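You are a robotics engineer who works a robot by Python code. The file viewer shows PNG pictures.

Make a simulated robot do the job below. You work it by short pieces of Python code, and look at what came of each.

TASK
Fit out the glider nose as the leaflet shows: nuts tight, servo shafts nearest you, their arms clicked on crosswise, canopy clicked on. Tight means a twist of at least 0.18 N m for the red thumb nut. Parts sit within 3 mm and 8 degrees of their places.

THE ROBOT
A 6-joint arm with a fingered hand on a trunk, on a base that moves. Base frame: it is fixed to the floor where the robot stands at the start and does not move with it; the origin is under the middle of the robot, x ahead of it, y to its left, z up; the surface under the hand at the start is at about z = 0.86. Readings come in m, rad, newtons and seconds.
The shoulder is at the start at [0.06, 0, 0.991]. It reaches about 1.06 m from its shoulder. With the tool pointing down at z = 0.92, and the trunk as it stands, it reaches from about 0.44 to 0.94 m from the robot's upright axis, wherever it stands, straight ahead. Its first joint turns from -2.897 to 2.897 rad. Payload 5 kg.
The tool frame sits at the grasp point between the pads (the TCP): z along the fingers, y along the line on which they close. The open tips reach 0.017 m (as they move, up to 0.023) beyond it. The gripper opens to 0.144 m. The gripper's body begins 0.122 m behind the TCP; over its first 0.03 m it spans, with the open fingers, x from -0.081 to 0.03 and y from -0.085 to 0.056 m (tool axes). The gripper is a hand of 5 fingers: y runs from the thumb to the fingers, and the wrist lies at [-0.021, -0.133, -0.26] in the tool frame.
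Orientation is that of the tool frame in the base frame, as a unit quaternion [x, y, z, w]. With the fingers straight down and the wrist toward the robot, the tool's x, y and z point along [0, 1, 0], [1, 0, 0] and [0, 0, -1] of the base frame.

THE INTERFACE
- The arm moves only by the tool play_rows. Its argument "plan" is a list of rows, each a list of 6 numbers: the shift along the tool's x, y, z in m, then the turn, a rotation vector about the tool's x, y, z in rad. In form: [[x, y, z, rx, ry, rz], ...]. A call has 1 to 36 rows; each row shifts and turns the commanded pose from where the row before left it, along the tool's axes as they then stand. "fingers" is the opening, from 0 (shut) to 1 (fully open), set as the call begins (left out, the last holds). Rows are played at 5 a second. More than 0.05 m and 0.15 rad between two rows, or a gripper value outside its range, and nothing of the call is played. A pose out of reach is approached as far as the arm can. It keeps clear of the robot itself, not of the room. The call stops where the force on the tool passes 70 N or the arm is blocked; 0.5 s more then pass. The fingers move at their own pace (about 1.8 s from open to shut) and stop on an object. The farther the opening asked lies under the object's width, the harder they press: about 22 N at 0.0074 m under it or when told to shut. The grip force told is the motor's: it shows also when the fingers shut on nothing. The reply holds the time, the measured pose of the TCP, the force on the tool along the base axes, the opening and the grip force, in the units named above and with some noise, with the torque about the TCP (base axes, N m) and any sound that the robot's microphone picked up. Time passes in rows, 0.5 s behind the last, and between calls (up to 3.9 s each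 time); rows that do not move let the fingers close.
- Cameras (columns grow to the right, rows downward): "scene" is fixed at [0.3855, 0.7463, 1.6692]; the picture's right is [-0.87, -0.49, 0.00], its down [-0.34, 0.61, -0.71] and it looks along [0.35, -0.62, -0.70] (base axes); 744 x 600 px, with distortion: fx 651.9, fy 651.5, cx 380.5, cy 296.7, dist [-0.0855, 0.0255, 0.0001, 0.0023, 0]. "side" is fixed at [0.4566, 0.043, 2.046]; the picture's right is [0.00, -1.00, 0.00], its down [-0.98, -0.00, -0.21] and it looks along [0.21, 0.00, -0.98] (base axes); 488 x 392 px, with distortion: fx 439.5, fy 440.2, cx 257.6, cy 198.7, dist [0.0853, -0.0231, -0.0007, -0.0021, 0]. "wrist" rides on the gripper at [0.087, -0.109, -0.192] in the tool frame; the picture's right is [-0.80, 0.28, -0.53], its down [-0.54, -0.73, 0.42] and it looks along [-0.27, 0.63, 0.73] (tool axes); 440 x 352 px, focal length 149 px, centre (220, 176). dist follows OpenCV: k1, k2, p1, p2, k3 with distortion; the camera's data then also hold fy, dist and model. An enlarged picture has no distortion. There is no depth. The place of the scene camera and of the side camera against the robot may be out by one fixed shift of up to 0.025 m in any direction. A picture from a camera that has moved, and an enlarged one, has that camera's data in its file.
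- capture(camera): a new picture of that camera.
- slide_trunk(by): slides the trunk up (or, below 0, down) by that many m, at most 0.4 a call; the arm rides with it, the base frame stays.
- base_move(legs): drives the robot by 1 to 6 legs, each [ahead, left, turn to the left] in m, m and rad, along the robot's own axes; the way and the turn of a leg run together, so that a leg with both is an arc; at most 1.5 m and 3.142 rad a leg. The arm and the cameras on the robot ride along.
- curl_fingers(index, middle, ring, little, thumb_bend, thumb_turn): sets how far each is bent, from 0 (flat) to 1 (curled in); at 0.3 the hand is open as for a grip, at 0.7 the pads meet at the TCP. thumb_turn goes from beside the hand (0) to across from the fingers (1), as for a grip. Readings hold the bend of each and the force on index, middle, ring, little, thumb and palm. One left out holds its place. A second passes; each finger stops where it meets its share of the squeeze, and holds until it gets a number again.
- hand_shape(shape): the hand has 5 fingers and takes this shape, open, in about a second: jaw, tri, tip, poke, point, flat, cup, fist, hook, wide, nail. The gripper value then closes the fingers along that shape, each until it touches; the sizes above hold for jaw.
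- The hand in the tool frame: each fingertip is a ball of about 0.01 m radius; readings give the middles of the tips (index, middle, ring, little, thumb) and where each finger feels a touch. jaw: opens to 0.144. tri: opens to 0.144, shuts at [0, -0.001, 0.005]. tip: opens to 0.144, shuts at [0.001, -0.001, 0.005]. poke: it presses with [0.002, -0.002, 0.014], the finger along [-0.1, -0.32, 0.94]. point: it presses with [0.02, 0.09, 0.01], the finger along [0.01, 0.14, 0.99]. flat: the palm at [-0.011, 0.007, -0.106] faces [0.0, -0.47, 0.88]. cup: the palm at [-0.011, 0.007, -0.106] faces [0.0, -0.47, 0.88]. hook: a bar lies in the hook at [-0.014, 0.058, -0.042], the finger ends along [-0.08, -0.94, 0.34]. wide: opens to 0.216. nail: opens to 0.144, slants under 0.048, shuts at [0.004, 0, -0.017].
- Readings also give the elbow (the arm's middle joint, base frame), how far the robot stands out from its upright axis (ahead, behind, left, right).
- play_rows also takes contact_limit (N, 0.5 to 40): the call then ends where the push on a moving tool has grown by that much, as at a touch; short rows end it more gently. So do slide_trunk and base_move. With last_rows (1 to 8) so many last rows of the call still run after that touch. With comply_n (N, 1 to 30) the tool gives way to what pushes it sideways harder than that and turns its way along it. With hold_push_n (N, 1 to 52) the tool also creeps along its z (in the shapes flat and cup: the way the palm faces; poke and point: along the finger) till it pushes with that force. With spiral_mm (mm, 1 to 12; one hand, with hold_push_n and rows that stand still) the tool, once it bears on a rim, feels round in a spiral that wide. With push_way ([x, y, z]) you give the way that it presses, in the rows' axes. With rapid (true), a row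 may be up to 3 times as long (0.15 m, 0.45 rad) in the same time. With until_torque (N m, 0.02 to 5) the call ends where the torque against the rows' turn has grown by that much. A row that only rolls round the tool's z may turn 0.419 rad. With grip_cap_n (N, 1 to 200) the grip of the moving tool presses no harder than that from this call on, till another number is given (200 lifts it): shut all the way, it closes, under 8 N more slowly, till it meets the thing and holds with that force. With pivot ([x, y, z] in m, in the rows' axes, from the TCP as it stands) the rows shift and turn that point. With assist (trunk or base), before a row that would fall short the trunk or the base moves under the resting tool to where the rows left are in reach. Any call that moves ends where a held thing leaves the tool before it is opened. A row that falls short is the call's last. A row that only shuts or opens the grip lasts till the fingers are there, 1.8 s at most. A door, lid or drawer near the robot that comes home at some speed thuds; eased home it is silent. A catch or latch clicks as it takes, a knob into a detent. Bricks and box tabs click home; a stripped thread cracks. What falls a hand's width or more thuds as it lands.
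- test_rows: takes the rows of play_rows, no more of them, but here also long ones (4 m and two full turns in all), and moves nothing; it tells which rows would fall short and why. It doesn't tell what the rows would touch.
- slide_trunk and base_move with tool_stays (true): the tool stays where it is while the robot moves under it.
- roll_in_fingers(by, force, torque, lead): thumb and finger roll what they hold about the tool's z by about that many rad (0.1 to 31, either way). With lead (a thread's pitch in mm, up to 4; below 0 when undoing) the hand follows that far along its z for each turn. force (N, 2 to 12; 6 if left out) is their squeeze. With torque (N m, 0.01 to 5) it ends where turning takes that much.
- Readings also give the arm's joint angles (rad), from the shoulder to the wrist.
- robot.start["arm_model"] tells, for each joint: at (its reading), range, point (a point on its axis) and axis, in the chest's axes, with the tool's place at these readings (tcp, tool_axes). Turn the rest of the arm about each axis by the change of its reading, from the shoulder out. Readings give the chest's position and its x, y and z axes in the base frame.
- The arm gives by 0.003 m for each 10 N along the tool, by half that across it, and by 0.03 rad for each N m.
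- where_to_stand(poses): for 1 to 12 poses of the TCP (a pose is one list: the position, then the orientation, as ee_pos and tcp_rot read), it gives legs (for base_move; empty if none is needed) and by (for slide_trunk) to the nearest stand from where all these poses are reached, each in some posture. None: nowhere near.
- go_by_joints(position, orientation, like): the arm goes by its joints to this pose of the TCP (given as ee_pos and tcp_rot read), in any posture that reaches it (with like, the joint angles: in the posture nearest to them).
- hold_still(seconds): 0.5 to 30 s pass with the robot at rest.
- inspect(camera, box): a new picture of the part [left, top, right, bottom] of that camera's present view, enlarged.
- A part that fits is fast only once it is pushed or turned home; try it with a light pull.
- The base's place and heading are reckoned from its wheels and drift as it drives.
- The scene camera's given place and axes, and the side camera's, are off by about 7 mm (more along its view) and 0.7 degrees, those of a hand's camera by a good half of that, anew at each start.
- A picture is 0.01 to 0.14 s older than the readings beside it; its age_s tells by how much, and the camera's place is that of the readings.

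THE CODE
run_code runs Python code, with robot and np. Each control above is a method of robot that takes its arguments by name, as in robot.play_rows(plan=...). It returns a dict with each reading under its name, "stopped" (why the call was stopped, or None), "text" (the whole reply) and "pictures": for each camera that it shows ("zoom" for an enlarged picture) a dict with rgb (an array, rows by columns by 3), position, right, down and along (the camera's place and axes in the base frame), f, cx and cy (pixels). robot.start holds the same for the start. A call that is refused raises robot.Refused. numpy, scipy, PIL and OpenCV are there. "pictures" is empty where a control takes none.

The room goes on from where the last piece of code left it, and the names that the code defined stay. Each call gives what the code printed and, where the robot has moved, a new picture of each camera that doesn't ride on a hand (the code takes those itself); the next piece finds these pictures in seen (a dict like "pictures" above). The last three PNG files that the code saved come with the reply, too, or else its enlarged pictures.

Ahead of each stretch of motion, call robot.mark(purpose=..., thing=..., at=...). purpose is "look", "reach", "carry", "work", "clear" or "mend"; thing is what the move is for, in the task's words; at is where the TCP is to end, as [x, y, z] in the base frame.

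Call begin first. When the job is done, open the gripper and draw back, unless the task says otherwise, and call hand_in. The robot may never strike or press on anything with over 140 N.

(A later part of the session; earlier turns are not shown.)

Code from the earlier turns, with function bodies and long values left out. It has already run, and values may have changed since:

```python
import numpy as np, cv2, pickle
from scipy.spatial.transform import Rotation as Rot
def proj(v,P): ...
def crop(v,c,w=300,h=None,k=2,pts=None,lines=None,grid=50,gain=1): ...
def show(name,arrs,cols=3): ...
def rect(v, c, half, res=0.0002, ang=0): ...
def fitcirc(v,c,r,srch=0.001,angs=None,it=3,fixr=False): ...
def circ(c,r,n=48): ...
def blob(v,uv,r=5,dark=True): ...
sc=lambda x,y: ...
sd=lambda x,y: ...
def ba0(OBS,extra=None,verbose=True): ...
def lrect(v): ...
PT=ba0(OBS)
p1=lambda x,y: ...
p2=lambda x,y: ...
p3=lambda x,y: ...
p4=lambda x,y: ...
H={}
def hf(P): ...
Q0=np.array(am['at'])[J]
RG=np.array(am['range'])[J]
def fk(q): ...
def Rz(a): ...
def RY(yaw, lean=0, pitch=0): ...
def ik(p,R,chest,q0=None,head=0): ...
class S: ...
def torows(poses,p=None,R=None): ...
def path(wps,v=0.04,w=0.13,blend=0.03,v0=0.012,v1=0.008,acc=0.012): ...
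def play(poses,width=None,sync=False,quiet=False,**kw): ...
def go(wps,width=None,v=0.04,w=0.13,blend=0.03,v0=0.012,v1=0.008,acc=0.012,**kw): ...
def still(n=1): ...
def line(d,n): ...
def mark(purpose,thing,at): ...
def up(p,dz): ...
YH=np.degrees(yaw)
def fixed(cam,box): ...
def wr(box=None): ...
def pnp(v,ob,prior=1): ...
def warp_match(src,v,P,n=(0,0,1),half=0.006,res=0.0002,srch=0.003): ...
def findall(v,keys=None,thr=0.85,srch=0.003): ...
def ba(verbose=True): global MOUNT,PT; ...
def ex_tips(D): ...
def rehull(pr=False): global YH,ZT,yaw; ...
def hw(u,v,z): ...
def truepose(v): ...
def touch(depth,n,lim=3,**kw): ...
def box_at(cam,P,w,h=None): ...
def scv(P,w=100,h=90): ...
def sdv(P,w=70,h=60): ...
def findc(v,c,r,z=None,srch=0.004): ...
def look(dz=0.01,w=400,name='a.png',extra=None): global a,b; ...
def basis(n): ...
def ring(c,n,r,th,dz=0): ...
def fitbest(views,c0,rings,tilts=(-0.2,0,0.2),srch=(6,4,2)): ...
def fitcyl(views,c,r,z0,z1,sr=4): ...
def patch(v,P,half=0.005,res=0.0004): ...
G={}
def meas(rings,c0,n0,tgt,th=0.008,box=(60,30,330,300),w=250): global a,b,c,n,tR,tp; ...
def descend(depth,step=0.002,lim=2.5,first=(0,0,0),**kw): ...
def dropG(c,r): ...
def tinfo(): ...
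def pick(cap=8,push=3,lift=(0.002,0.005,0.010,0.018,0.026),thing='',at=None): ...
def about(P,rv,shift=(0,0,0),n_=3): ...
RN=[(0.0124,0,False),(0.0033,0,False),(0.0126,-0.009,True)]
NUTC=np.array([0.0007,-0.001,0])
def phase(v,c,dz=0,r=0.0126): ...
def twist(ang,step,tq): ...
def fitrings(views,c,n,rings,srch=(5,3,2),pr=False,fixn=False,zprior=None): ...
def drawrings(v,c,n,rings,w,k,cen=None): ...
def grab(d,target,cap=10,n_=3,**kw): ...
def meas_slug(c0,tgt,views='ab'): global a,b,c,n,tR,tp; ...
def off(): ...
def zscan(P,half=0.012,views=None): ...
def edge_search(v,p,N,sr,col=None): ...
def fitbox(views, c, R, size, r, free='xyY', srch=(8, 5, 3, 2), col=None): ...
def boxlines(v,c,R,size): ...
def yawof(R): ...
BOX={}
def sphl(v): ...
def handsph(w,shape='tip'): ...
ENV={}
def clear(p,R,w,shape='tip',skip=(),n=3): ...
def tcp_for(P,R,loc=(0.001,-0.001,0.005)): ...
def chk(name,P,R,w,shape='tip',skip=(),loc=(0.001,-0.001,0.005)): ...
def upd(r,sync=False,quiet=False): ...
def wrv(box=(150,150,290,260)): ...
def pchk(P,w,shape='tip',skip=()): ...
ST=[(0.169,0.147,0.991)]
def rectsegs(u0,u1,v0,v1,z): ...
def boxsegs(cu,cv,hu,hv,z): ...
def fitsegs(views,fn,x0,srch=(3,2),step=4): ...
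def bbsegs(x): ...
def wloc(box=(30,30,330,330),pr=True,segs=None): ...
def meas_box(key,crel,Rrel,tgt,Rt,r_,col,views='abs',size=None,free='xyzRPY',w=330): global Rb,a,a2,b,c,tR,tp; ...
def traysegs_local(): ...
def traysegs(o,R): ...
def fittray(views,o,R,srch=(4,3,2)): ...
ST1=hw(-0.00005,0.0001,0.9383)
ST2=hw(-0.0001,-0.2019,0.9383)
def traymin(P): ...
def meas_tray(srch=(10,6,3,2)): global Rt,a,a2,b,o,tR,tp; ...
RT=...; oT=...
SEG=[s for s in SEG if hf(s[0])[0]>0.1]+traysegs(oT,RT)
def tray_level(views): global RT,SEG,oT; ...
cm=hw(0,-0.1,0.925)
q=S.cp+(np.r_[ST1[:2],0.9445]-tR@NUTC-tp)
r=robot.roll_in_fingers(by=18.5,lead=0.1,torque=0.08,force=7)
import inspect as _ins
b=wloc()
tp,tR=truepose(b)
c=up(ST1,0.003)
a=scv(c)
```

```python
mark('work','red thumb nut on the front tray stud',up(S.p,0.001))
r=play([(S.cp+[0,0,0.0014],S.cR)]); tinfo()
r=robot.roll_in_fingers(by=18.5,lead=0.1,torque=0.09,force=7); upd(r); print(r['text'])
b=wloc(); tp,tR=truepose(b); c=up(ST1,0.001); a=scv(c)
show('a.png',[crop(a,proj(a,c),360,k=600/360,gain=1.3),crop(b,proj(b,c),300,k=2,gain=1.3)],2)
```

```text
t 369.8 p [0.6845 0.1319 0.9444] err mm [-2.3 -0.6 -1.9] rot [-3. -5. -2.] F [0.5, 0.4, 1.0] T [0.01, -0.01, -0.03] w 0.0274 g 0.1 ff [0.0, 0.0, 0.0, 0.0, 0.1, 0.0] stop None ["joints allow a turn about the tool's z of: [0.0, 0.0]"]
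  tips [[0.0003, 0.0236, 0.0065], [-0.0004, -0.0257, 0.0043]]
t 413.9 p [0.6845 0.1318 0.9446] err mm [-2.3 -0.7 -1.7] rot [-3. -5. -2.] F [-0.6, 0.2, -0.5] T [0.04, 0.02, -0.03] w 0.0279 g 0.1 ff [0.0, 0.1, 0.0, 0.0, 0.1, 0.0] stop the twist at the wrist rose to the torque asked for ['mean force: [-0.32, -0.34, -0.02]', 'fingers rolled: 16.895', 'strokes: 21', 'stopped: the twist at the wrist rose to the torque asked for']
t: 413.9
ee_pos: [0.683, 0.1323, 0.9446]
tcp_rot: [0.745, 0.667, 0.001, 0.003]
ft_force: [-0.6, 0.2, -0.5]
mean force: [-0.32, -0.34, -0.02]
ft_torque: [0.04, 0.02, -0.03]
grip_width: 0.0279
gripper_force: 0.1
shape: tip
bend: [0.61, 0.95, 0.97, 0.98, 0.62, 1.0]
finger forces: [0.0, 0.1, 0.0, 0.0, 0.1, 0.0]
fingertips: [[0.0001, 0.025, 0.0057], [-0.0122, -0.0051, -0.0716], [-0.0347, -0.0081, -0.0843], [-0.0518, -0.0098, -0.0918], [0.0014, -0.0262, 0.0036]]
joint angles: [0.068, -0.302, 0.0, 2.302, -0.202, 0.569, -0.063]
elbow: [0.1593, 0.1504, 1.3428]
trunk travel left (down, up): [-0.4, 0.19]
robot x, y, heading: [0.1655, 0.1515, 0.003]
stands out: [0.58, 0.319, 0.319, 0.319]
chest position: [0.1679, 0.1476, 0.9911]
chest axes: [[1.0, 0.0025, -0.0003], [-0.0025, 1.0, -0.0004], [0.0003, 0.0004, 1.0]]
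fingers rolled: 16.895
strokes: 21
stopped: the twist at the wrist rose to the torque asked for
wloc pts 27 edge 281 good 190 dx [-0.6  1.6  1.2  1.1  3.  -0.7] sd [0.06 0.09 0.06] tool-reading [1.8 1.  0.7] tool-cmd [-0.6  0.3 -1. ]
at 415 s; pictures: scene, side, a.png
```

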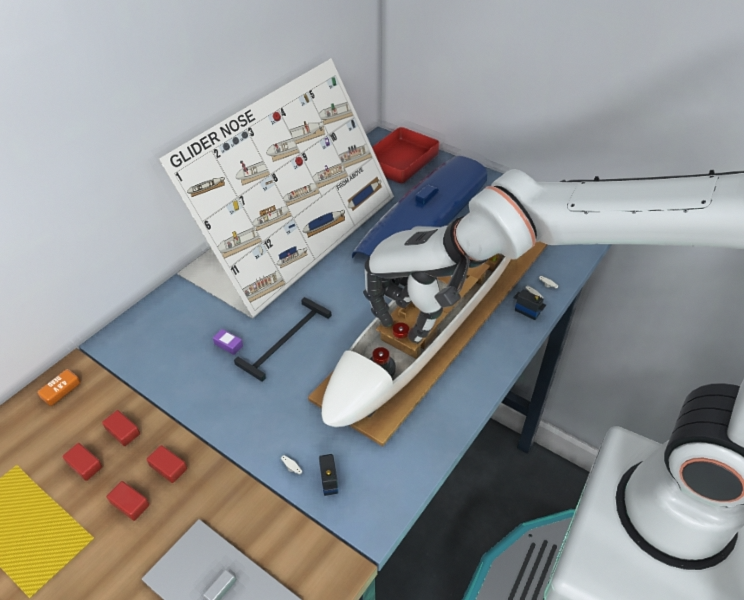

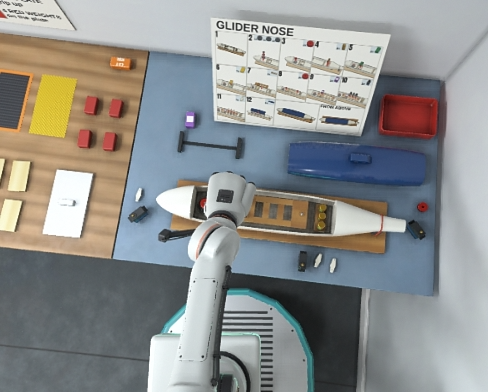

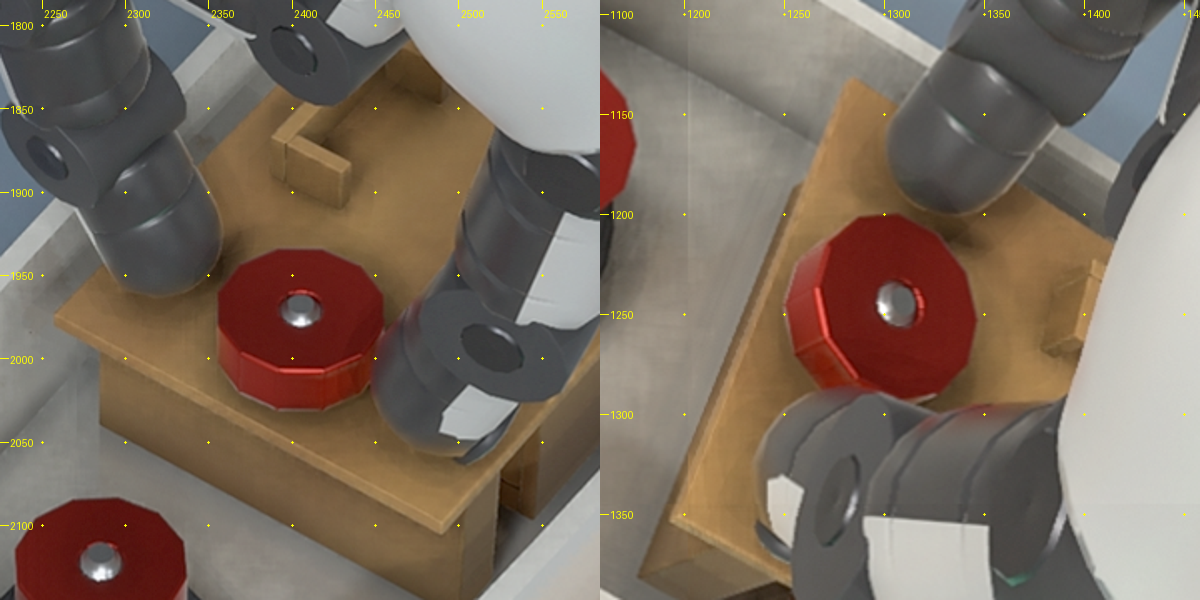

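```python
c,n,q=fitrings([a,b],up(ST1,-0.0005),[0,0,1.],RN,(5,3,2),fixn=True); print(c,n,q)
cn,nn_,q=fitrings([a],H['stud1'] if False else up(ST1,-0.0005),[0,0,1.],RN,(5,3,2),fixn=True,zprior=0.9373); print(cn,q)
print(H)
print(phase(a,c),phase(b,c))
print(robot.test_rows(plan=[[0,0,0,0,0,0.1]]*7)['text'])
print(tp,S.cp, tR.T@(np.r_[ST1[:2],0.9373]-tp))
show('a.png',[drawrings(a,c,n,RN,200,3),drawrings(b,c,n,RN,200,3)],2)
```

```text
[0.687  0.1306 0.9355] [0.     0.0002 1.    ] 0.6030368763557483
[0.686  0.1321 0.9373] 0.7507082152974505
{'stud0': array([0.6916, 0.1838, 0.9303]), 'stud1': array([0.6859, 0.1322, 0.9383]), 'stud2': array([ 0.672 , -0.0708,  0.929 ]), 'f1_FL': array([0.7203, 0.1332, 0.9217]), 'f1_FR': array([0.719 , 0.1239, 0.9222]), 'f1_NL': array([0.6529, 0.1405, 0.9214]), 'f1_NR': array([0.6516, 0.131 , 0.9221]), 'f1_NLb': array([0.6529, 0.1406, 0.8928]), 'bb_FL': array([0.7162, 0.1106, 0.9171]), 'bb_FR': array([0.7119, 0.0735, 0.9174]), 'bb_NL': array([0.6516, 0.1175, 0.9169]), 'bb_NR': array([0.6475, 0.0808, 0.9176]), 'rim_nF': array([0.7358, 0.2125, 0.9214]), 'floor_nF': array([0.7411, 0.2149, 0.8812]), 'rim_tF': array([ 0.705, -0.157,  0.914]), 'tab_NR': array([ 0.4662, -0.4198,  0.8453]), 'tab_FR': array([ 1.0857, -0.4891,  0.8467]), 'tab_FL': array([1.178 , 0.3717, 0.8475]), 'boom': array([ 0.6427, -0.3357,  0.9288]), 'lf_TL': array([1.1101, 0.1595, 1.1057]), 'lf_BL': array([0.9584, 0.1743, 0.8546])}
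(0.0, 0.0, 0) (-0.2, 0.16, 17)
every row is in reach
fingertips at the last pose, as now bent (base frame): [[0.703, 0.113, 0.938], [0.672, 0.127, 1.011], [0.652, 0.114, 1.023], [0.639, 0.105, 1.032], [0.667, 0.151, 0.94]]
[0.6863 0.1328 0.9453] [0.6868 0.1325 0.9463] [-0.0005 -0.0003  0.008 ]
at 415 s; pictures: scene, side, a.png
```

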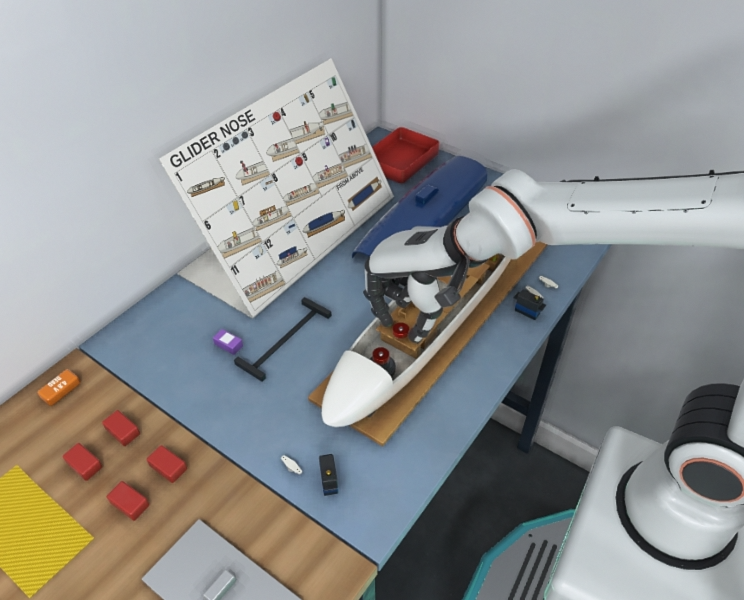

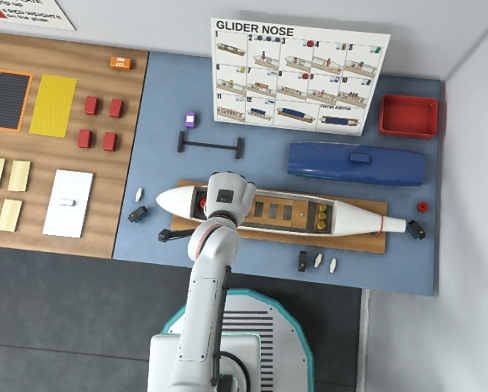

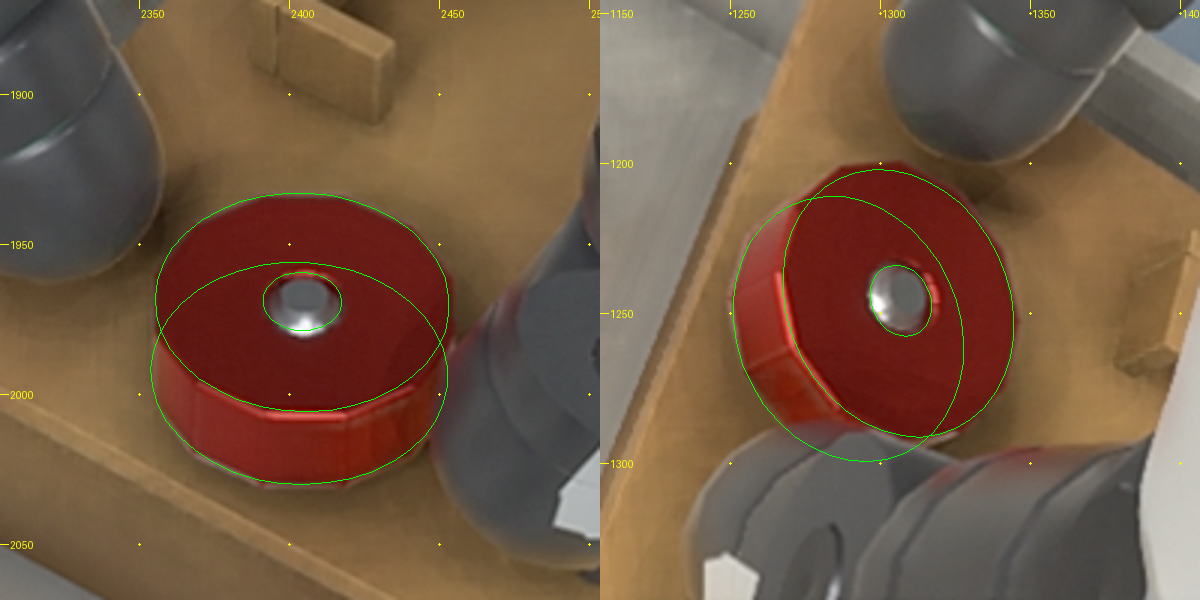

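```python
mark('work','red thumb nut on the front tray stud',S.p)
r=play([(S.cp+S.cR@[-0.0008,0.0004,0.0003],S.cR)]*3,width=0,grip_cap_n=22); tinfo(); print(r['touch'])
r=twist(0.6,0.025,0.22); print(r['touch'])
b=wloc(); tp,tR=truepose(b); c=up(ST1,-0.001); a=scv(c)
show('a.png',[crop(a,proj(a,c),360,k=600/360,gain=1.3),crop(b,proj(b,c),300,k=2,gain=1.3)],2)
```

```text
t 416.5 p [0.6872 0.1289 0.9447] err mm [ 0.  -2.8 -1.3] rot [-2. -4. -5.] F [-1.5, -1.3, 1.9] T [0.02, 0.07, -0.12] w 0.0214 g 22.4 ff [19.2, 0.1, 0.0, 0.0, 19.1, 0.0] stop None ['mean force: [-0.61, -0.92, 1.34]', 'touch: [[0.0036, 0.0117, 0.0063], -, -, -, [0.0016, -0.014, 0.0056]]', "joints allow a turn about the tool's z of: [0.0, 0.0]"]
  tips [[0.0017, 0.0196, 0.0061], [0.0015, -0.0217, 0.004]]
[[0.0036, 0.0117, 0.0063], None, None, None, [0.0016, -0.014, 0.0056]]
t 423.6 p [0.6902 0.1328 0.9506] err mm [3.5 1.5 4.6] rot [  4. -16.  -0.] F [-0.7, -1.2, 1.7] T [0.04, 0.01, 0.16] w 0.0144 g 22.4 ff [23.5, 0.0, 0.0, 0.1, 15.7, 0.0] stop stopped in row 21: the torque grew by the amount asked; the commanded pose is now the measured one ['touch: [[-0.0025, 0.0085, 0.0132], -, -, -, [-0.0035, -0.0136, 0.0132]]', "joints allow a turn about the tool's z of: [3.316, -0.349]", 'stopped in row 21: the torque grew by the amount asked; the commanded pose is now the measured one']
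turned 0.4841980296986453
  tips [[0.003, 0.0089, 0.0027], [-0.0028, -0.0123, 0.0008]]
[[-0.0025, 0.0085, 0.0132], None, None, None, [-0.0035, -0.0136, 0.0132]]
wloc pts 34 edge 184 good 120 dx [-0.6  1.2  1.5  3.1  0.4  1. ] sd [0.08 0.07 0.08] tool-reading [-0.7  0.1 -0.3] tool-cmd [2.9 1.6 4.3]
at 424 s; pictures: scene, side, a.png
```

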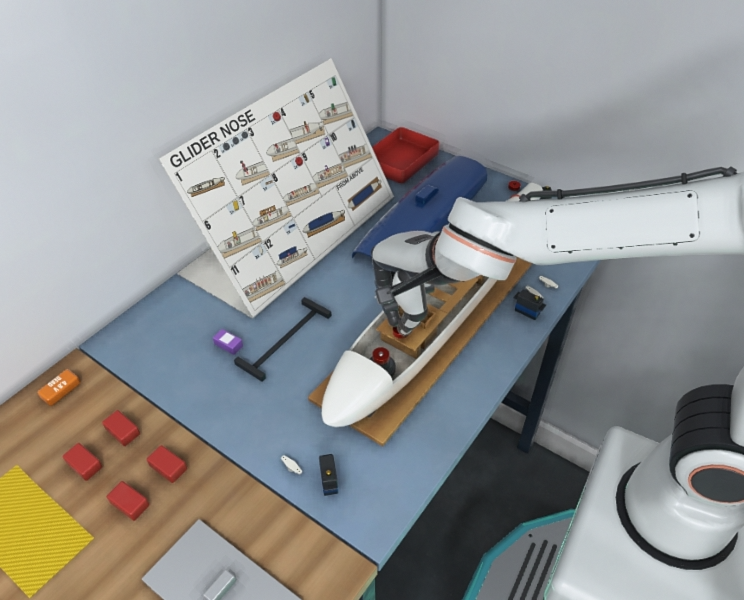

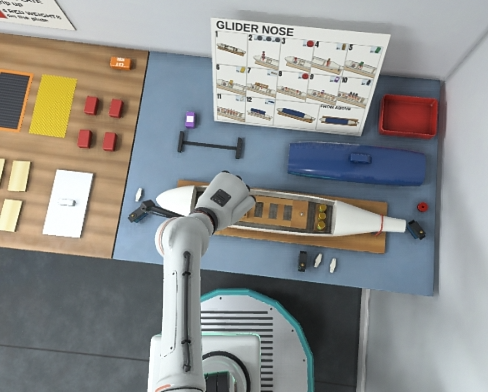

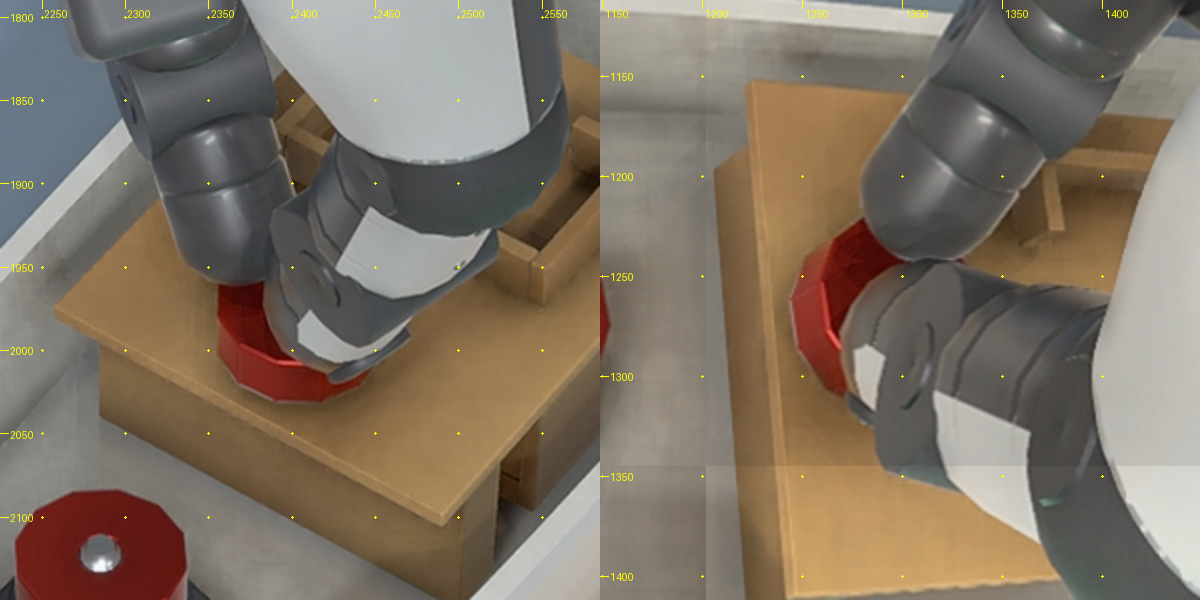

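```python
print(S.r['text']); print(RG); print(Q0)
ch=np.array(S.r['chest_position']) if 'chest_position' in S.r else None
print(S.r.keys())
for y in [40,30,20,10,0,-6,-12,-18,-24,-34,-45,-60,-75,-90]:
    q,e=ik(np.array([0.686,0.132,0.945]),RY(y),np.array([0.169,0.147,0.991])); print(y,q.round(3),round(e,4))
```

```text
t: 423.6
ee_pos: [0.6887, 0.1333, 0.9506]
tcp_rot: [0.883, 0.47, 0.008, 0.002]
ft_force: [-0.7, -1.2, 1.7]
ft_torque: [0.04, 0.01, 0.16]
grip_width: 0.0144
gripper_force: 22.4
shape: tip
bend: [0.71, 1.0, 1.0, 1.0, 0.66, 1.0]
finger forces: [23.5, 0.0, 0.0, 0.1, 15.7, 0.0]
fingertips: [[0.003, 0.0089, 0.0027], [-0.0114, -0.0034, -0.0828], [-0.0355, -0.0061, -0.0938], [-0.0531, -0.0071, -0.1001], [-0.0028, -0.0123, 0.0008]]
touch: [[-0.0025, 0.0085, 0.0132], -, -, -, [-0.0035, -0.0136, 0.0132]]
joint angles: [-0.12, -0.262, 0.0, 2.257, -0.86, 0.836, 0.901]
elbow: [0.175, 0.1403, 1.341]
joints allow a turn about the tool's z of: [3.316, -0.349]
trunk travel left (down, up): [-0.4, 0.19]
robot x, y, heading: [0.1654, 0.1514, 0.003]
stands out: [0.58, 0.319, 0.319, 0.319]
chest position: [0.1678, 0.1476, 0.991]
chest axes: [[1.0, 0.0023, -0.0003], [-0.0023, 1.0, -0.0003], [0.0003, 0.0003, 1.0]]
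stopped in row 21: the torque grew by the amount asked; the commanded pose is now the measured one
[[-2.8623  2.8623]
 [-1.4661  2.0595]
 [ 0.0349  2.5656]
 [-2.8623  2.8623]
 [-2.8623  2.8623]
 [-3.002   3.002 ]]
[ 0.6431 -0.2295  1.768   0.0562  1.2933 -1.0996]
dict_keys(['stopped', 'text', 't', 'ee_pos', 'tcp_rot', 'ft_force', 'ft_torque', 'grip_width', 'gripper_force', 'shape', 'bend', 'finger forces', 'fingertips', 'touch', 'joint angles', 'elbow', "joints allow a turn about the tool's z of", 'trunk travel left (down, up)', 'robot x, y, heading', 'stands out', 'chest position', 'chest axes', 'stopped in row 21', 'pictures'])
40 [ 0.307 -0.11   2.128  0.442  1.03  -1.683] 0.0
30 [ 0.277 -0.168  2.185  0.44   0.89  -1.446] 0.0
20 [ 0.233 -0.22   2.232  0.381  0.756 -1.159] 0.0
10 [ 0.177 -0.261  2.268  0.238  0.645 -0.799] 0.0
0 [ 0.111 -0.288  2.291 -0.008  0.579 -0.36 ] 0.0
-6 [ 0.069 -0.296  2.298 -0.192  0.574 -0.077] 0.0
-12 [ 0.025 -0.298  2.3   -0.379  0.596  0.194] 0.0
-18 [-0.019 -0.294  2.296 -0.548  0.642  0.435] 0.0
-24 [-0.061 -0.283  2.287 -0.689  0.708  0.637] 0.0
-34 [-0.125 -0.253  2.261 -0.861  0.843  0.897] 0.0
-45 [-0.183 -0.204  2.218 -0.98   1.008  1.101] 0.0
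-60 [-0.237 -0.121  2.139 -1.069  1.233  1.295] 0.0
-75 [-0.263 -0.027  2.042 -1.111  1.448  1.434] 0.0
-90 [-0.265  0.068  1.935 -1.129  1.649  1.542] 0.0
at 424 s; pictures: none, as the robot has not moved
```

```python
NUTC=np.array([0.0013,-0.001,0.0])
def vtwist(P,ang,step,tq,dz=0):
    # clockwise (seen from above) about the vertical through P (true frame ~ commanded frame)
    p0,R0=S.cp.copy(),S.cR.copy(); n_=int(round(ang/step)); piv=np.r_[NUTC[:2],0.005]
    ax=R0.T@np.array([0,0,-1.]); rows=[[float(x) for x in np.r_[ax*dz/n_,ax*step]]]*n_
    r=robot.play_rows(plan=rows,until_torque=tq,pivot=[float(x) for x in piv])
    Rm=Rot.from_quat(r['tcp_rot']).as_matrix()
    if r['stopped']:
        upd(r,sync=True)
    else:
        S.cR=R0@Rot.from_rotvec(ax*ang).as_matrix(); S.cp=p0+R0@piv-S.cR@piv-[0,0,dz]; upd(r)
    print('   yaw',round(np.degrees(np.arctan2(Rm[1,1],Rm[0,1])),1),'tips',S.tips[[0,4]].tolist(),'touch',r.get('touch')); return r
upd(S.r if False else dict(S.r,ee_pos=[0.6887,0.1333,0.9506],tcp_rot=[0.883,0.47,0.008,0.002]),sync=True,quiet=True); print(S.cp)
Rg=RY(-18,0,-2); pg=np.r_[ST1[:2],0.9440]-Rg@np.r_[NUTC[:2],0]*[1,1,0]+[0.0003,0.0008,0.0006]
mark('mend','red thumb nut on the front tray stud',pg)
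r=play([(up(S.cp,0.001),S.cR)]*3,width=0.031,grip_cap_n=200,quiet=True)
r=go([(up(pg,0.005),Rg),(pg,Rg)],v=0.004,w=0.07,blend=0.002,v0=0.003,v1=0.002); tinfo(); print(r.get('touch'))
b=wloc(); tp,tR=truepose(b); c=up(ST1,-0.001); a=scv(c); print(tp,tR.T@(c-tp))
show('a.png',[crop(a,proj(a,c),360,k=600/360,gain=1.3),crop(b,proj(b,c),300,k=2,gain=1.3)],2)
```

```text
[0.6902 0.1328 0.9506]
t 426.4 p [0.6851 0.13   0.9453] err mm [-1.7 -1.6  0.7] rot [-3.  1.  0.] F [-0.5, 0.5, 3.0] T [0.07, 0.05, 0.01] w 0.0317 g 0.0 ff [0.0, 0.0, 0.0, 0.0, 3.1, 0.0] stop None ['touch: [-, -, -, -, [0.0055, -0.0309, 0.0172]]', "joints allow a turn about the tool's z of: [3.491, 0.0]"]
  tips [[0.0004, 0.0259, 0.0062], [0.0001, -0.0263, 0.0034]]
[None, None, None, None, [0.0055, -0.0309, 0.0172]]
wloc pts 34 edge 215 good 156 dx [0.2 1.2 1.7 0.8 1.3 1.7] sd [0.06 0.07 0.06] tool-reading [0.7 1.3 0.3] tool-cmd [-1.  -0.3  1. ]
[0.6858 0.1313 0.9456] [ 0.001  -0.0005  0.0083]
at 426 s; pictures: scene, side, a.png
```

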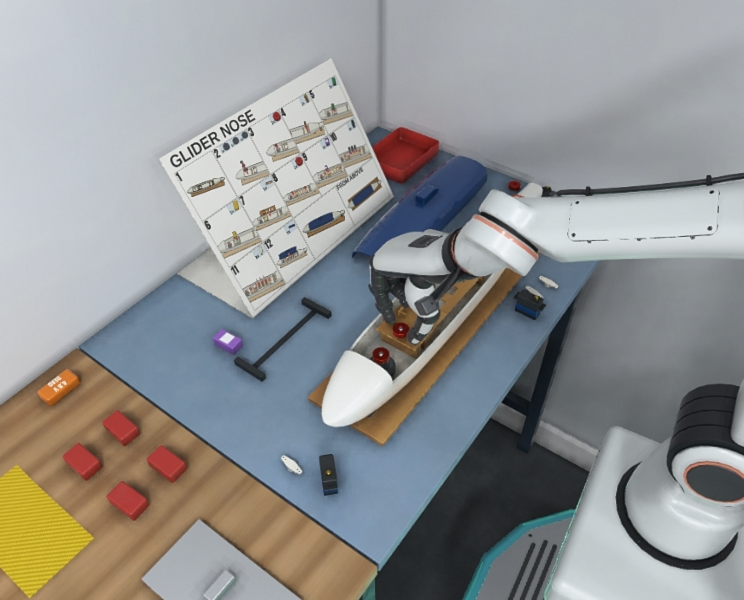

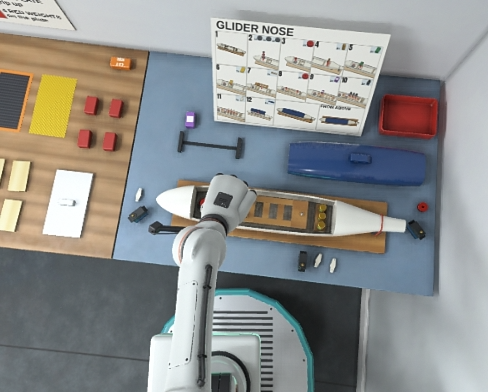

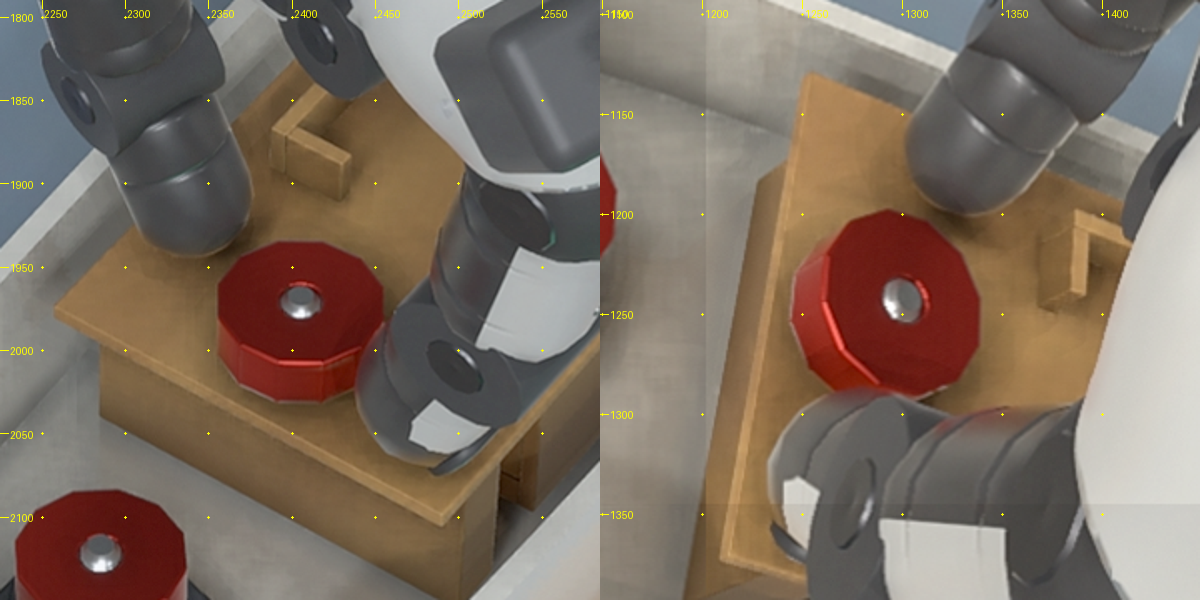

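```python
piv=np.array([0.0013,-0.001,0.005])
Rg=RY(-18,14,-2)
for y in (-18,-33,-48): print(ik(np.array([0.686,0.132,0.945]),RY(y,14,-2),np.array([0.169,0.147,0.991]))[0].round(2))
Pm=S.cp+S.cR@piv; print(Pm)
tgt=np.r_[Pm[:2],0.9381]
P=[(Pm+(tgt-Pm)*max(0,(t-0.4)/0.6)+[0,0,0.0006*np.sin(np.pi*t)]-RY(-18,14*t,-2)@piv,RY(-18,14*t,-2)) for t in np.linspace(0.2,1,5)]
mark('reach','red thumb nut on the front tray stud',P[-1][0])
r=play(P); tinfo(); print(r.get('touch'),'mid ball z',(S.p+S.R@piv))
b=wloc(); tp,tR=truepose(b); c=up(ST1,-0.001); a=scv(c); print(tp+tR@piv,tR.T@(c-tp))
show('a.png',[crop(a,proj(a,c),360,k=600/360,gain=1.3),crop(b,proj(b,c),300,k=2,gain=1.3)],2)
```

```text
[ 0.17 -0.35  2.38  0.12  0.47 -0.07]
[ 0.02 -0.37  2.4  -0.54  0.51  0.82]
[-0.12 -0.34  2.38 -0.94  0.75  1.35]
[0.6864 0.1331 0.9396]
t 427.9 p [0.6855 0.1285 0.9449] err mm [-0.9 -1.9  2.2] rot [-7.  4.  5.] F [-0.9, -2.3, 8.6] T [0.03, 0.28, 0.04] w 0.0309 g 0.1 ff [0.1, 0.0, 0.0, 0.1, 8.7, 0.0] stop None ['touch: [-, -, -, -, [-0.0088, -0.0296, 0.0164]]', "joints allow a turn about the tool's z of: [0.0, 0.0]"]
  tips [[0.0004, 0.0259, 0.0062], [-0.0009, -0.0268, 0.0035]]
[None, None, None, None, [-0.0088, -0.0296, 0.0164]] mid ball z [0.6855 0.1311 0.9403]
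wloc pts 30 edge 221 good 144 dx [0.6 0.3 1.9 0.9 2.9 1.4] sd [0.06 0.09 0.05] tool-reading [0.3 1.4 1.3] tool-cmd [-0.6 -0.6  3.5]
[0.6857 0.1325 0.9416] [ 0.0002 -0.0009  0.0091]
at 428 s; pictures: scene, side, a.png
```

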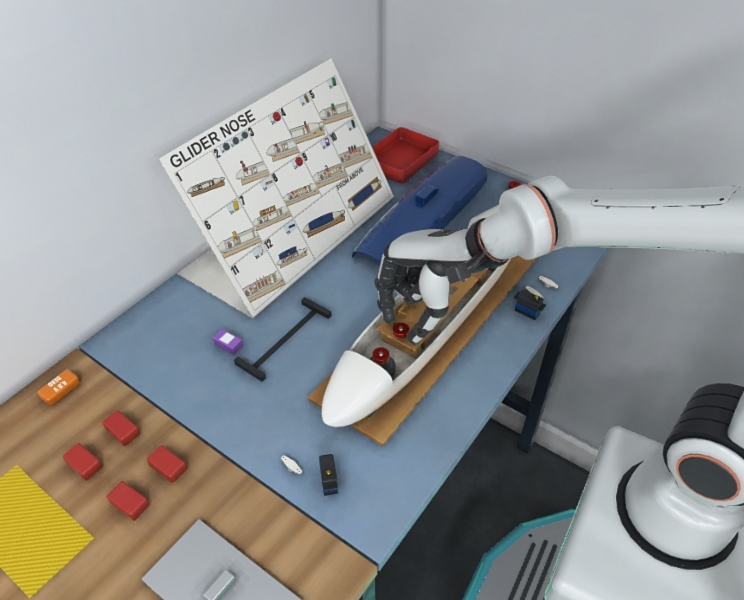

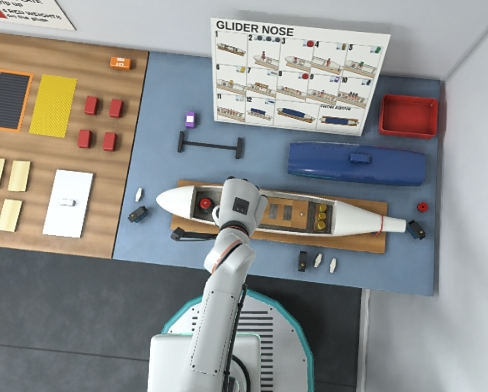

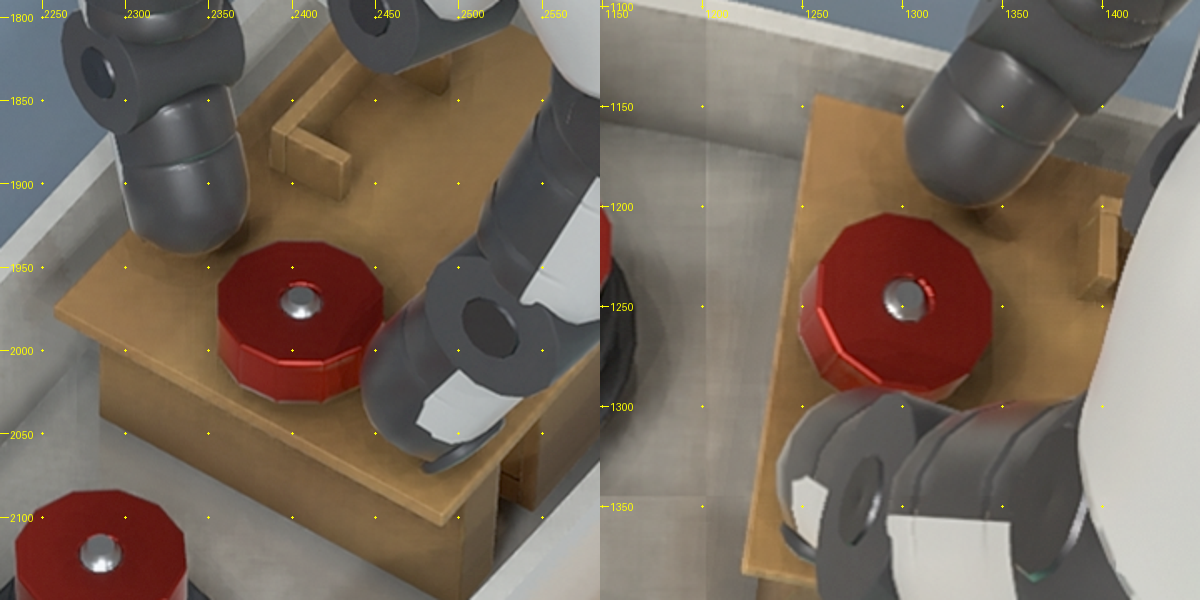

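```python
NAILC=np.array([-0.0025,-0.001,-0.007])
Rg=RY(10,3,0); OFF=np.array([0.0007,0.0008,0.0003])
pn=np.r_[ST1[:2],0.9330]-Rg@NAILC+OFF
print(pn)
mark('mend','red thumb nut on the front tray stud',pn)
r=go([(up(S.cp,0.008),S.cR),(np.r_[pn[:2],0.958],Rg)],v=0.008,w=0.12,blend=0.004,v0=0.004,v1=0.004)
r=robot.hand_shape(shape='nail'); upd(r)
r=play(still(1),width=0.025/0.144 if False else 0.025); tinfo(); print(r['text'])
b=wloc(); tp,tR=truepose(b); c=up(ST1,0.01); a=scv(c,130,110)
show('a.png',[crop(a,proj(a,c),600,k=1,gain=1.3),crop(b,proj(b,c),500,k=1.2,gain=1.3)],2)
```

```text
[0.6871 0.1361 0.9264]
t 429.7 p [0.6871 0.1342 0.9574] err mm [ 0.  -1.9 -0.6] rot [-4.  1. -3.] F [0.5, 0.2, -0.3] T [0.03, 0.03, 0.03] w 0.0309 g 0.1 ff [0.1, 0.0, 0.0, 0.0, 0.0, 0.0] stop None ["joints allow a turn about the tool's z of: [0.0, -1.745]"]
t 430.6 p [0.6867 0.1343 0.9571] err mm [-0.4 -1.8 -0.9] rot [-5. -4. -3.] F [-0.6, -0.5, -0.6] T [0.0, -0.02, -0.02] w 0.1351 g 0.1 ff [0.1, 0.0, 0.1, 0.1, 0.1, 0.0] stop None []
t 433.8 p [0.6866 0.1343 0.957 ] err mm [-0.5 -1.8 -1. ] rot [-5. -4. -3.] F [-0.6, 0.0, -0.1] T [0.01, -0.01, 0.0] w 0.0254 g 0.0 ff [0.0, 0.0, 0.0, 0.1, 0.1, 0.1] stop None ['mean force: [-0.04, 0.02, 0.08]', "joints allow a turn about the tool's z of: [0.0, -1.745]"]
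  tips [[0.0028, 0.0215, -0.016], [0.003, -0.0252, -0.0182]]
t: 433.8
ee_pos: [0.6851, 0.1348, 0.957]
tcp_rot: [0.644, 0.765, 0.016, -0.017]
ft_force: [-0.6, 0.0, -0.1]
mean force: [-0.04, 0.02, 0.08]
ft_torque: [0.01, -0.01, 0.0]
grip_width: 0.0254
gripper_force: 0.0
shape: nail
bend: [0.72, 0.93, 0.95, 0.96, 0.48, 1.0]
finger forces: [0.0, 0.0, 0.0, 0.1, 0.1, 0.1]
fingertips: [[0.0028, 0.0215, -0.016], [-0.0116, -0.0051, -0.0675], [-0.0351, -0.0096, -0.0787], [-0.0509, -0.0122, -0.0882], [0.003, -0.0252, -0.0182]]
joint angles: [0.204, -0.265, 0.0, 2.243, 0.276, 0.71, -0.843]
elbow: [0.1709, 0.1556, 1.3464]
joints allow a turn about the tool's z of: [0.0, -1.745]
trunk travel left (down, up): [-0.4, 0.19]
robot x, y, heading: [0.1655, 0.1515, 0.003]
stands out: [0.597, 0.319, 0.319, 0.319]
chest position: [0.1671, 0.1474, 0.9906]
chest axes: [[1.0, 0.0025, -0.0004], [-0.0025, 1.0, -0.0003], [0.0004, 0.0003, 1.0]]
wloc pts 17 edge 295 good 199 dx [-0.   0.1  1.2  1.   0.2 -0.5] sd [0.07 0.13 0.06] tool-reading [-0.7  1.6  0.5] tool-cmd [-1.2 -0.2 -0.5]
at 434 s; pictures: scene, side, a.png
```

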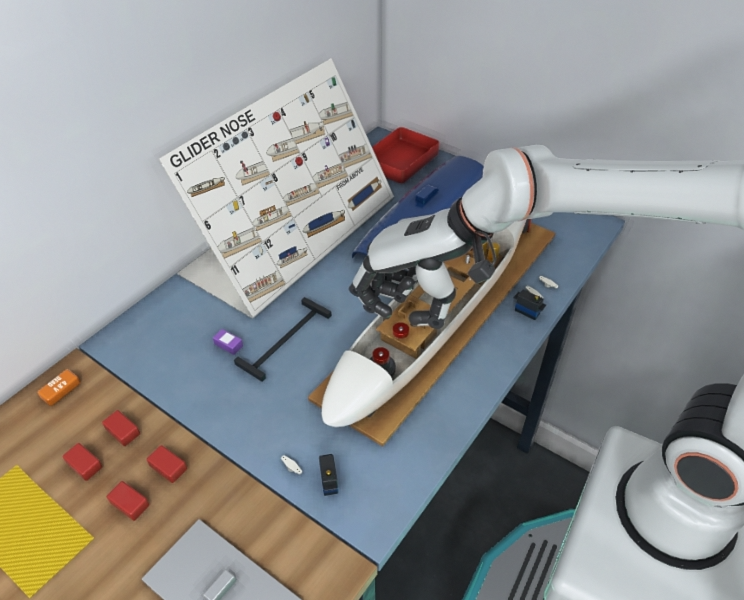

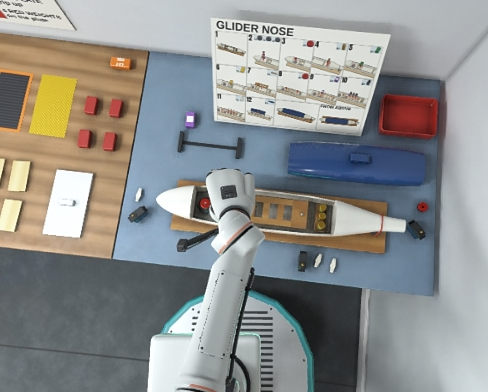

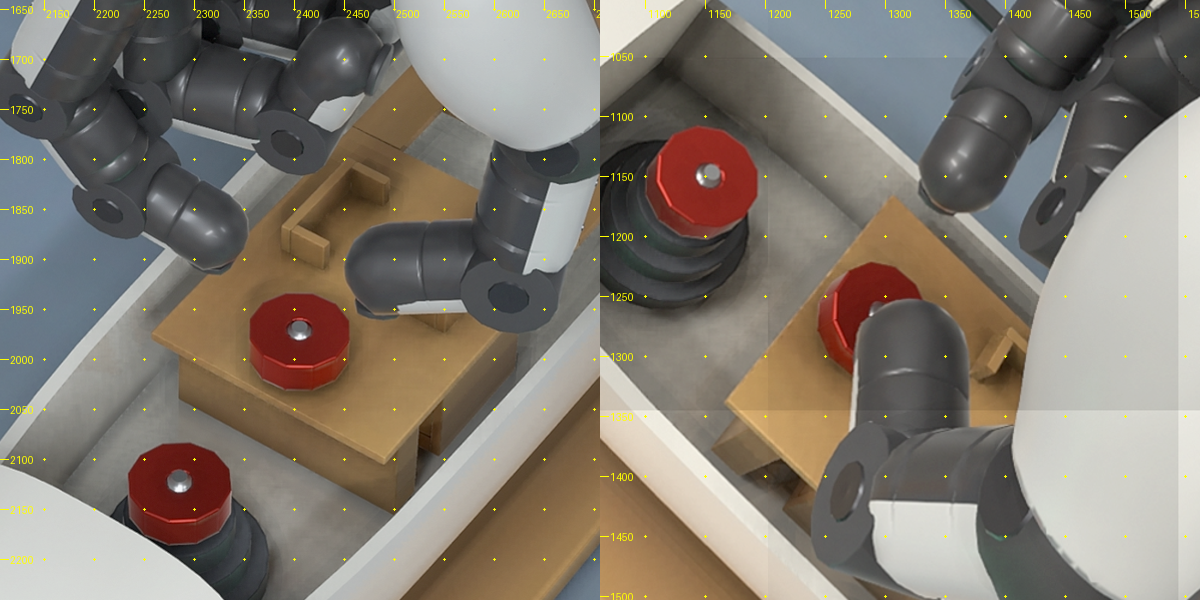

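```python
print(tR.T@(np.r_[ST1[:2],0.9373]-tp))
# centre the nut between the ball tips (x=+0.002, y=-0.0018) at their final height
cen=np.array([0.0015,-0.0018,-0.015]); d=np.r_[ST1[:2]-(tp+tR@cen)[:2],0]; print(d)
mark('reach','red thumb nut on the front tray stud',np.r_[(S.p+d)[:2],0.922])
p0=S.cp+d
r=go([(np.r_[p0[:2],0.946],S.cR),(np.r_[p0[:2],0.927],S.cR)],v=0.008,blend=0.003,v0=0.005,v1=0.003); print(r.get('touch'))
r=descend(0.008,0.001,3); tinfo(); print(r.get('touch'))
b=wloc(); tp,tR=truepose(b); c=up(ST1,-0.001); a=scv(c); print(tp,tR.T@(c-tp))
show('a.png',[crop(a,proj(a,c),360,k=600/360,gain=1.3),crop(b,proj(b,c),300,k=2,gain=1.3)],2)
```

```text
[-0.0046 -0.0006  0.02  ]
[ 0.0019 -0.004   0.    ]
t 435.1 p [0.6887 0.131  0.9261] err mm [-0.3 -1.1 -0.9] rot [-5. -1. -3.] F [-0.2, 0.0, 0.5] T [0.0, -0.01, 0.01] w 0.0257 g 0.2 ff [0.0, 0.0, 0.1, 0.1, 0.4, 0.0] stop None ['touch: [-, -, -, -, [0.0039, -0.0152, -0.0126]]', "joints allow a turn about the tool's z of: [0.0, -1.745]"]
[None, None, None, None, [0.0039, -0.0152, -0.0126]]
t 437.3 p [0.6886 0.1319 0.9216] err mm [0. 0. 0.] rot [0. 0. 0.] F [-2.3, -0.2, -0.2] T [0.0, -0.07, 0.01] w 0.0262 g 0.0 ff [0.3, 0.0, 0.0, 0.0, 2.4, 0.0] stop stopped in row 8: the force on the tool changed by as much as was asked; the commanded pose now lies on the row's line, as far along as the tool got ['touch: [-, -, -, -, [0.0051, -0.015, -0.017]]', "joints allow a turn about the tool's z of: [0.0, -1.745]", "stopped in row 8: the force on the tool changed by as much as was asked; the commanded pose now lies on the row's line, as far along as the tool got"]
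  tips [[0.0029, 0.0232, -0.016], [0.0034, -0.0238, -0.0177]]
[None, None, None, None, [0.0051, -0.015, -0.017]]
wloc pts 17 edge 308 good 224 dx [-0.5 -0.1  0.8  1.5  2.6  2.5] sd [0.05 0.08 0.05] tool-reading [-0.4 -0.6 -0.8] tool-cmd [-0.7 -0.8 -0.8]
[0.6882 0.1313 0.9208] [ 0.0022 -0.0021 -0.0164]
at 437 s; pictures: scene, side, a.png
```

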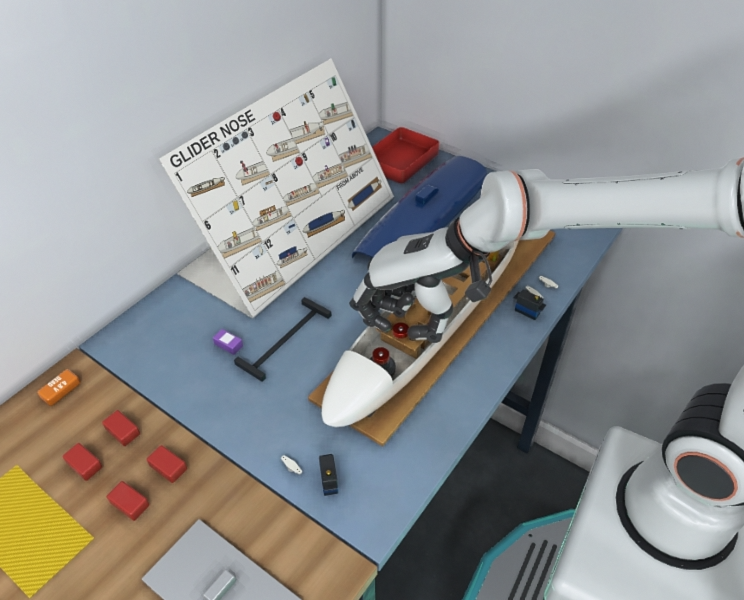

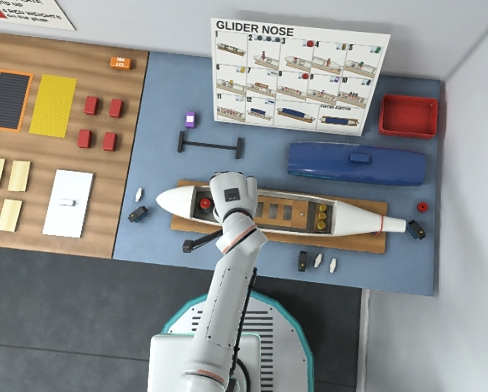

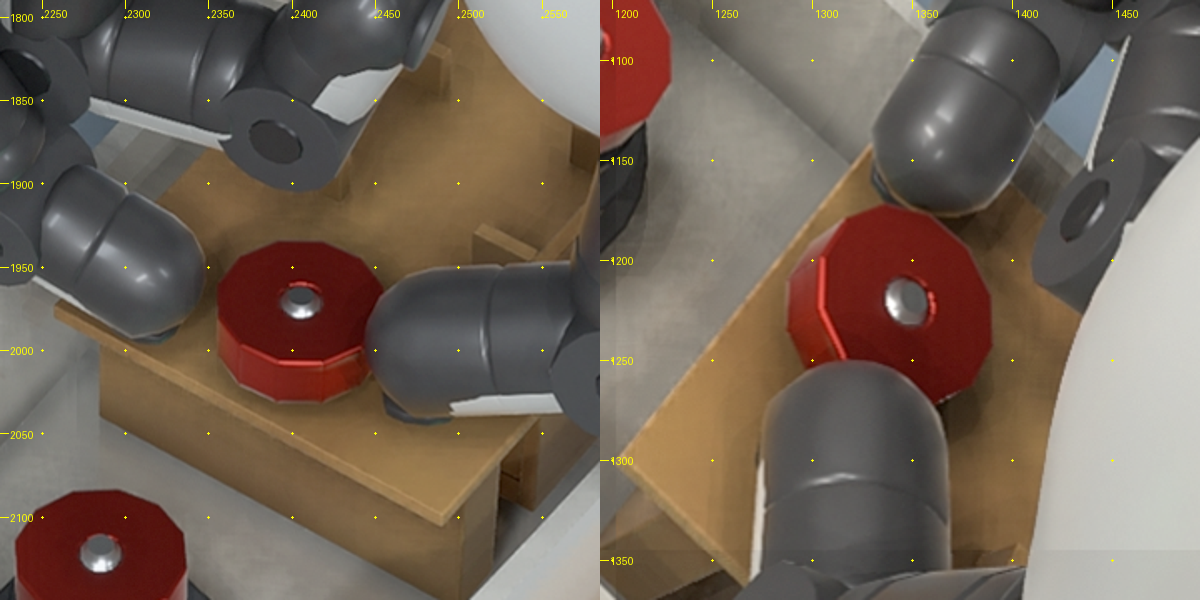

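```python
mark('work','red thumb nut on the front tray stud',S.p)
NUTC=np.array([0.003,-0.0015,-0.017])
r=play([(S.cp+S.cR@[-0.0004,-0.0008,0.0006],S.cR)]*3,width=0,grip_cap_n=22); tinfo(); print(r.get('touch'))
def tighten(goal=0.27,total=0.55,chunk=0.15,step=0.025):
    z0=S.p[2]; done=0
    while done<total-1e-6:
        T=S.r['ft_torque'][2]
        if T>goal-0.02: break
        p0,R0=S.cp.copy(),S.cR.copy(); ax=R0.T@np.array([0,0,-1.]); n_=int(round(chunk/step))
        r=robot.play_rows(plan=[[0,0,0]+[float(x) for x in ax*step]]*n_,until_torque=float(max(0.06,goal-T)),pivot=[float(x) for x in NUTC])
        Rm=Rot.from_quat(r['tcp_rot']).as_matrix(); t=float(Rot.from_matrix(R0.T@Rm).as_rotvec()@ax) if r['stopped'] else chunk
        S.cR=R0@Rot.from_rotvec(ax*t).as_matrix(); S.cp=p0+R0@NUTC-S.cR@NUTC; upd(r); done+=max(t,0.03)
        print('   turned',round(t,3),'yaw',round(np.degrees(np.arctan2(Rm[1,1],Rm[0,1])),1),'tips',S.tips[[0,4]].tolist(),'touch',r.get('touch'))
        if S.p[2]>z0+0.0015 or r['grip_width']<0.018: print('rising'); break
ph0=phase(b,up(ST1,-0.001))
if r['grip_width']>0.019: tighten()
b=wloc(); tp,tR=truepose(b); c=up(ST1,-0.001); a=scv(c); print(ph0,phase(b,c))
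show('a.png',[crop(a,proj(a,c),360,k=600/360,gain=1.3),crop(b,proj(b,c),300,k=2,gain=1.3)],2)
```

```text
t 438.4 p [0.6873 0.1305 0.9197] err mm [-0.9 -1.1 -1.3] rot [-4. -2. -3.] F [0.0, -2.7, -1.6] T [0.06, 0.02, 0.04] w 0.0196 g 22.1 ff [16.6, 0.0, 0.1, 0.0, 17.0, 0.1] stop None ['mean force: [1.09, -0.38, 1.4]', 'touch: [[0.0048, 0.0114, -0.017], -, -, -, [0.005, -0.0137, -0.0178]]', "joints allow a turn about the tool's z of: [0.0, -1.745]"]
  tips [[0.0046, 0.0166, -0.017], [0.0031, -0.0225, -0.0193]]
[[0.0048, 0.0114, -0.017], None, None, None, [0.005, -0.0137, -0.0178]]
t 440.2 p [0.6874 0.1312 0.9201] err mm [-0.5 -0.1 -0.9] rot [-4.  2.  8.] F [0.6, 4.0, -0.3] T [-0.02, -0.05, 0.19] w 0.0175 g 21.7 ff [23.3, 0.0, 0.1, 0.0, 21.7, 0.0] stop None ['touch: [[0.0023, 0.0102, -0.0163], -, -, -, [0.002, -0.0139, -0.0182]]', "joints allow a turn about the tool's z of: [0.0, 0.0]"]
   turned 0.15 yaw 1.9 tips [[0.0034, 0.0167, -0.0157], [0.0008, -0.0221, -0.0177]] touch [[0.0023, 0.0102, -0.0163], None, None, None, [0.002, -0.0139, -0.0182]]
rising
wloc pts 21 edge 298 good 207 dx [ 0.  -0.5  1.1  3.7  2.9 -0.9] sd [0.05 0.09 0.04] tool-reading [-0.1  0.6  0.7] tool-cmd [-0.7  0.5 -0.2]
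(-11.1, 0.33, 17) (0.8, 0.49, 12)
at 440 s; pictures: scene, side, a.png
```

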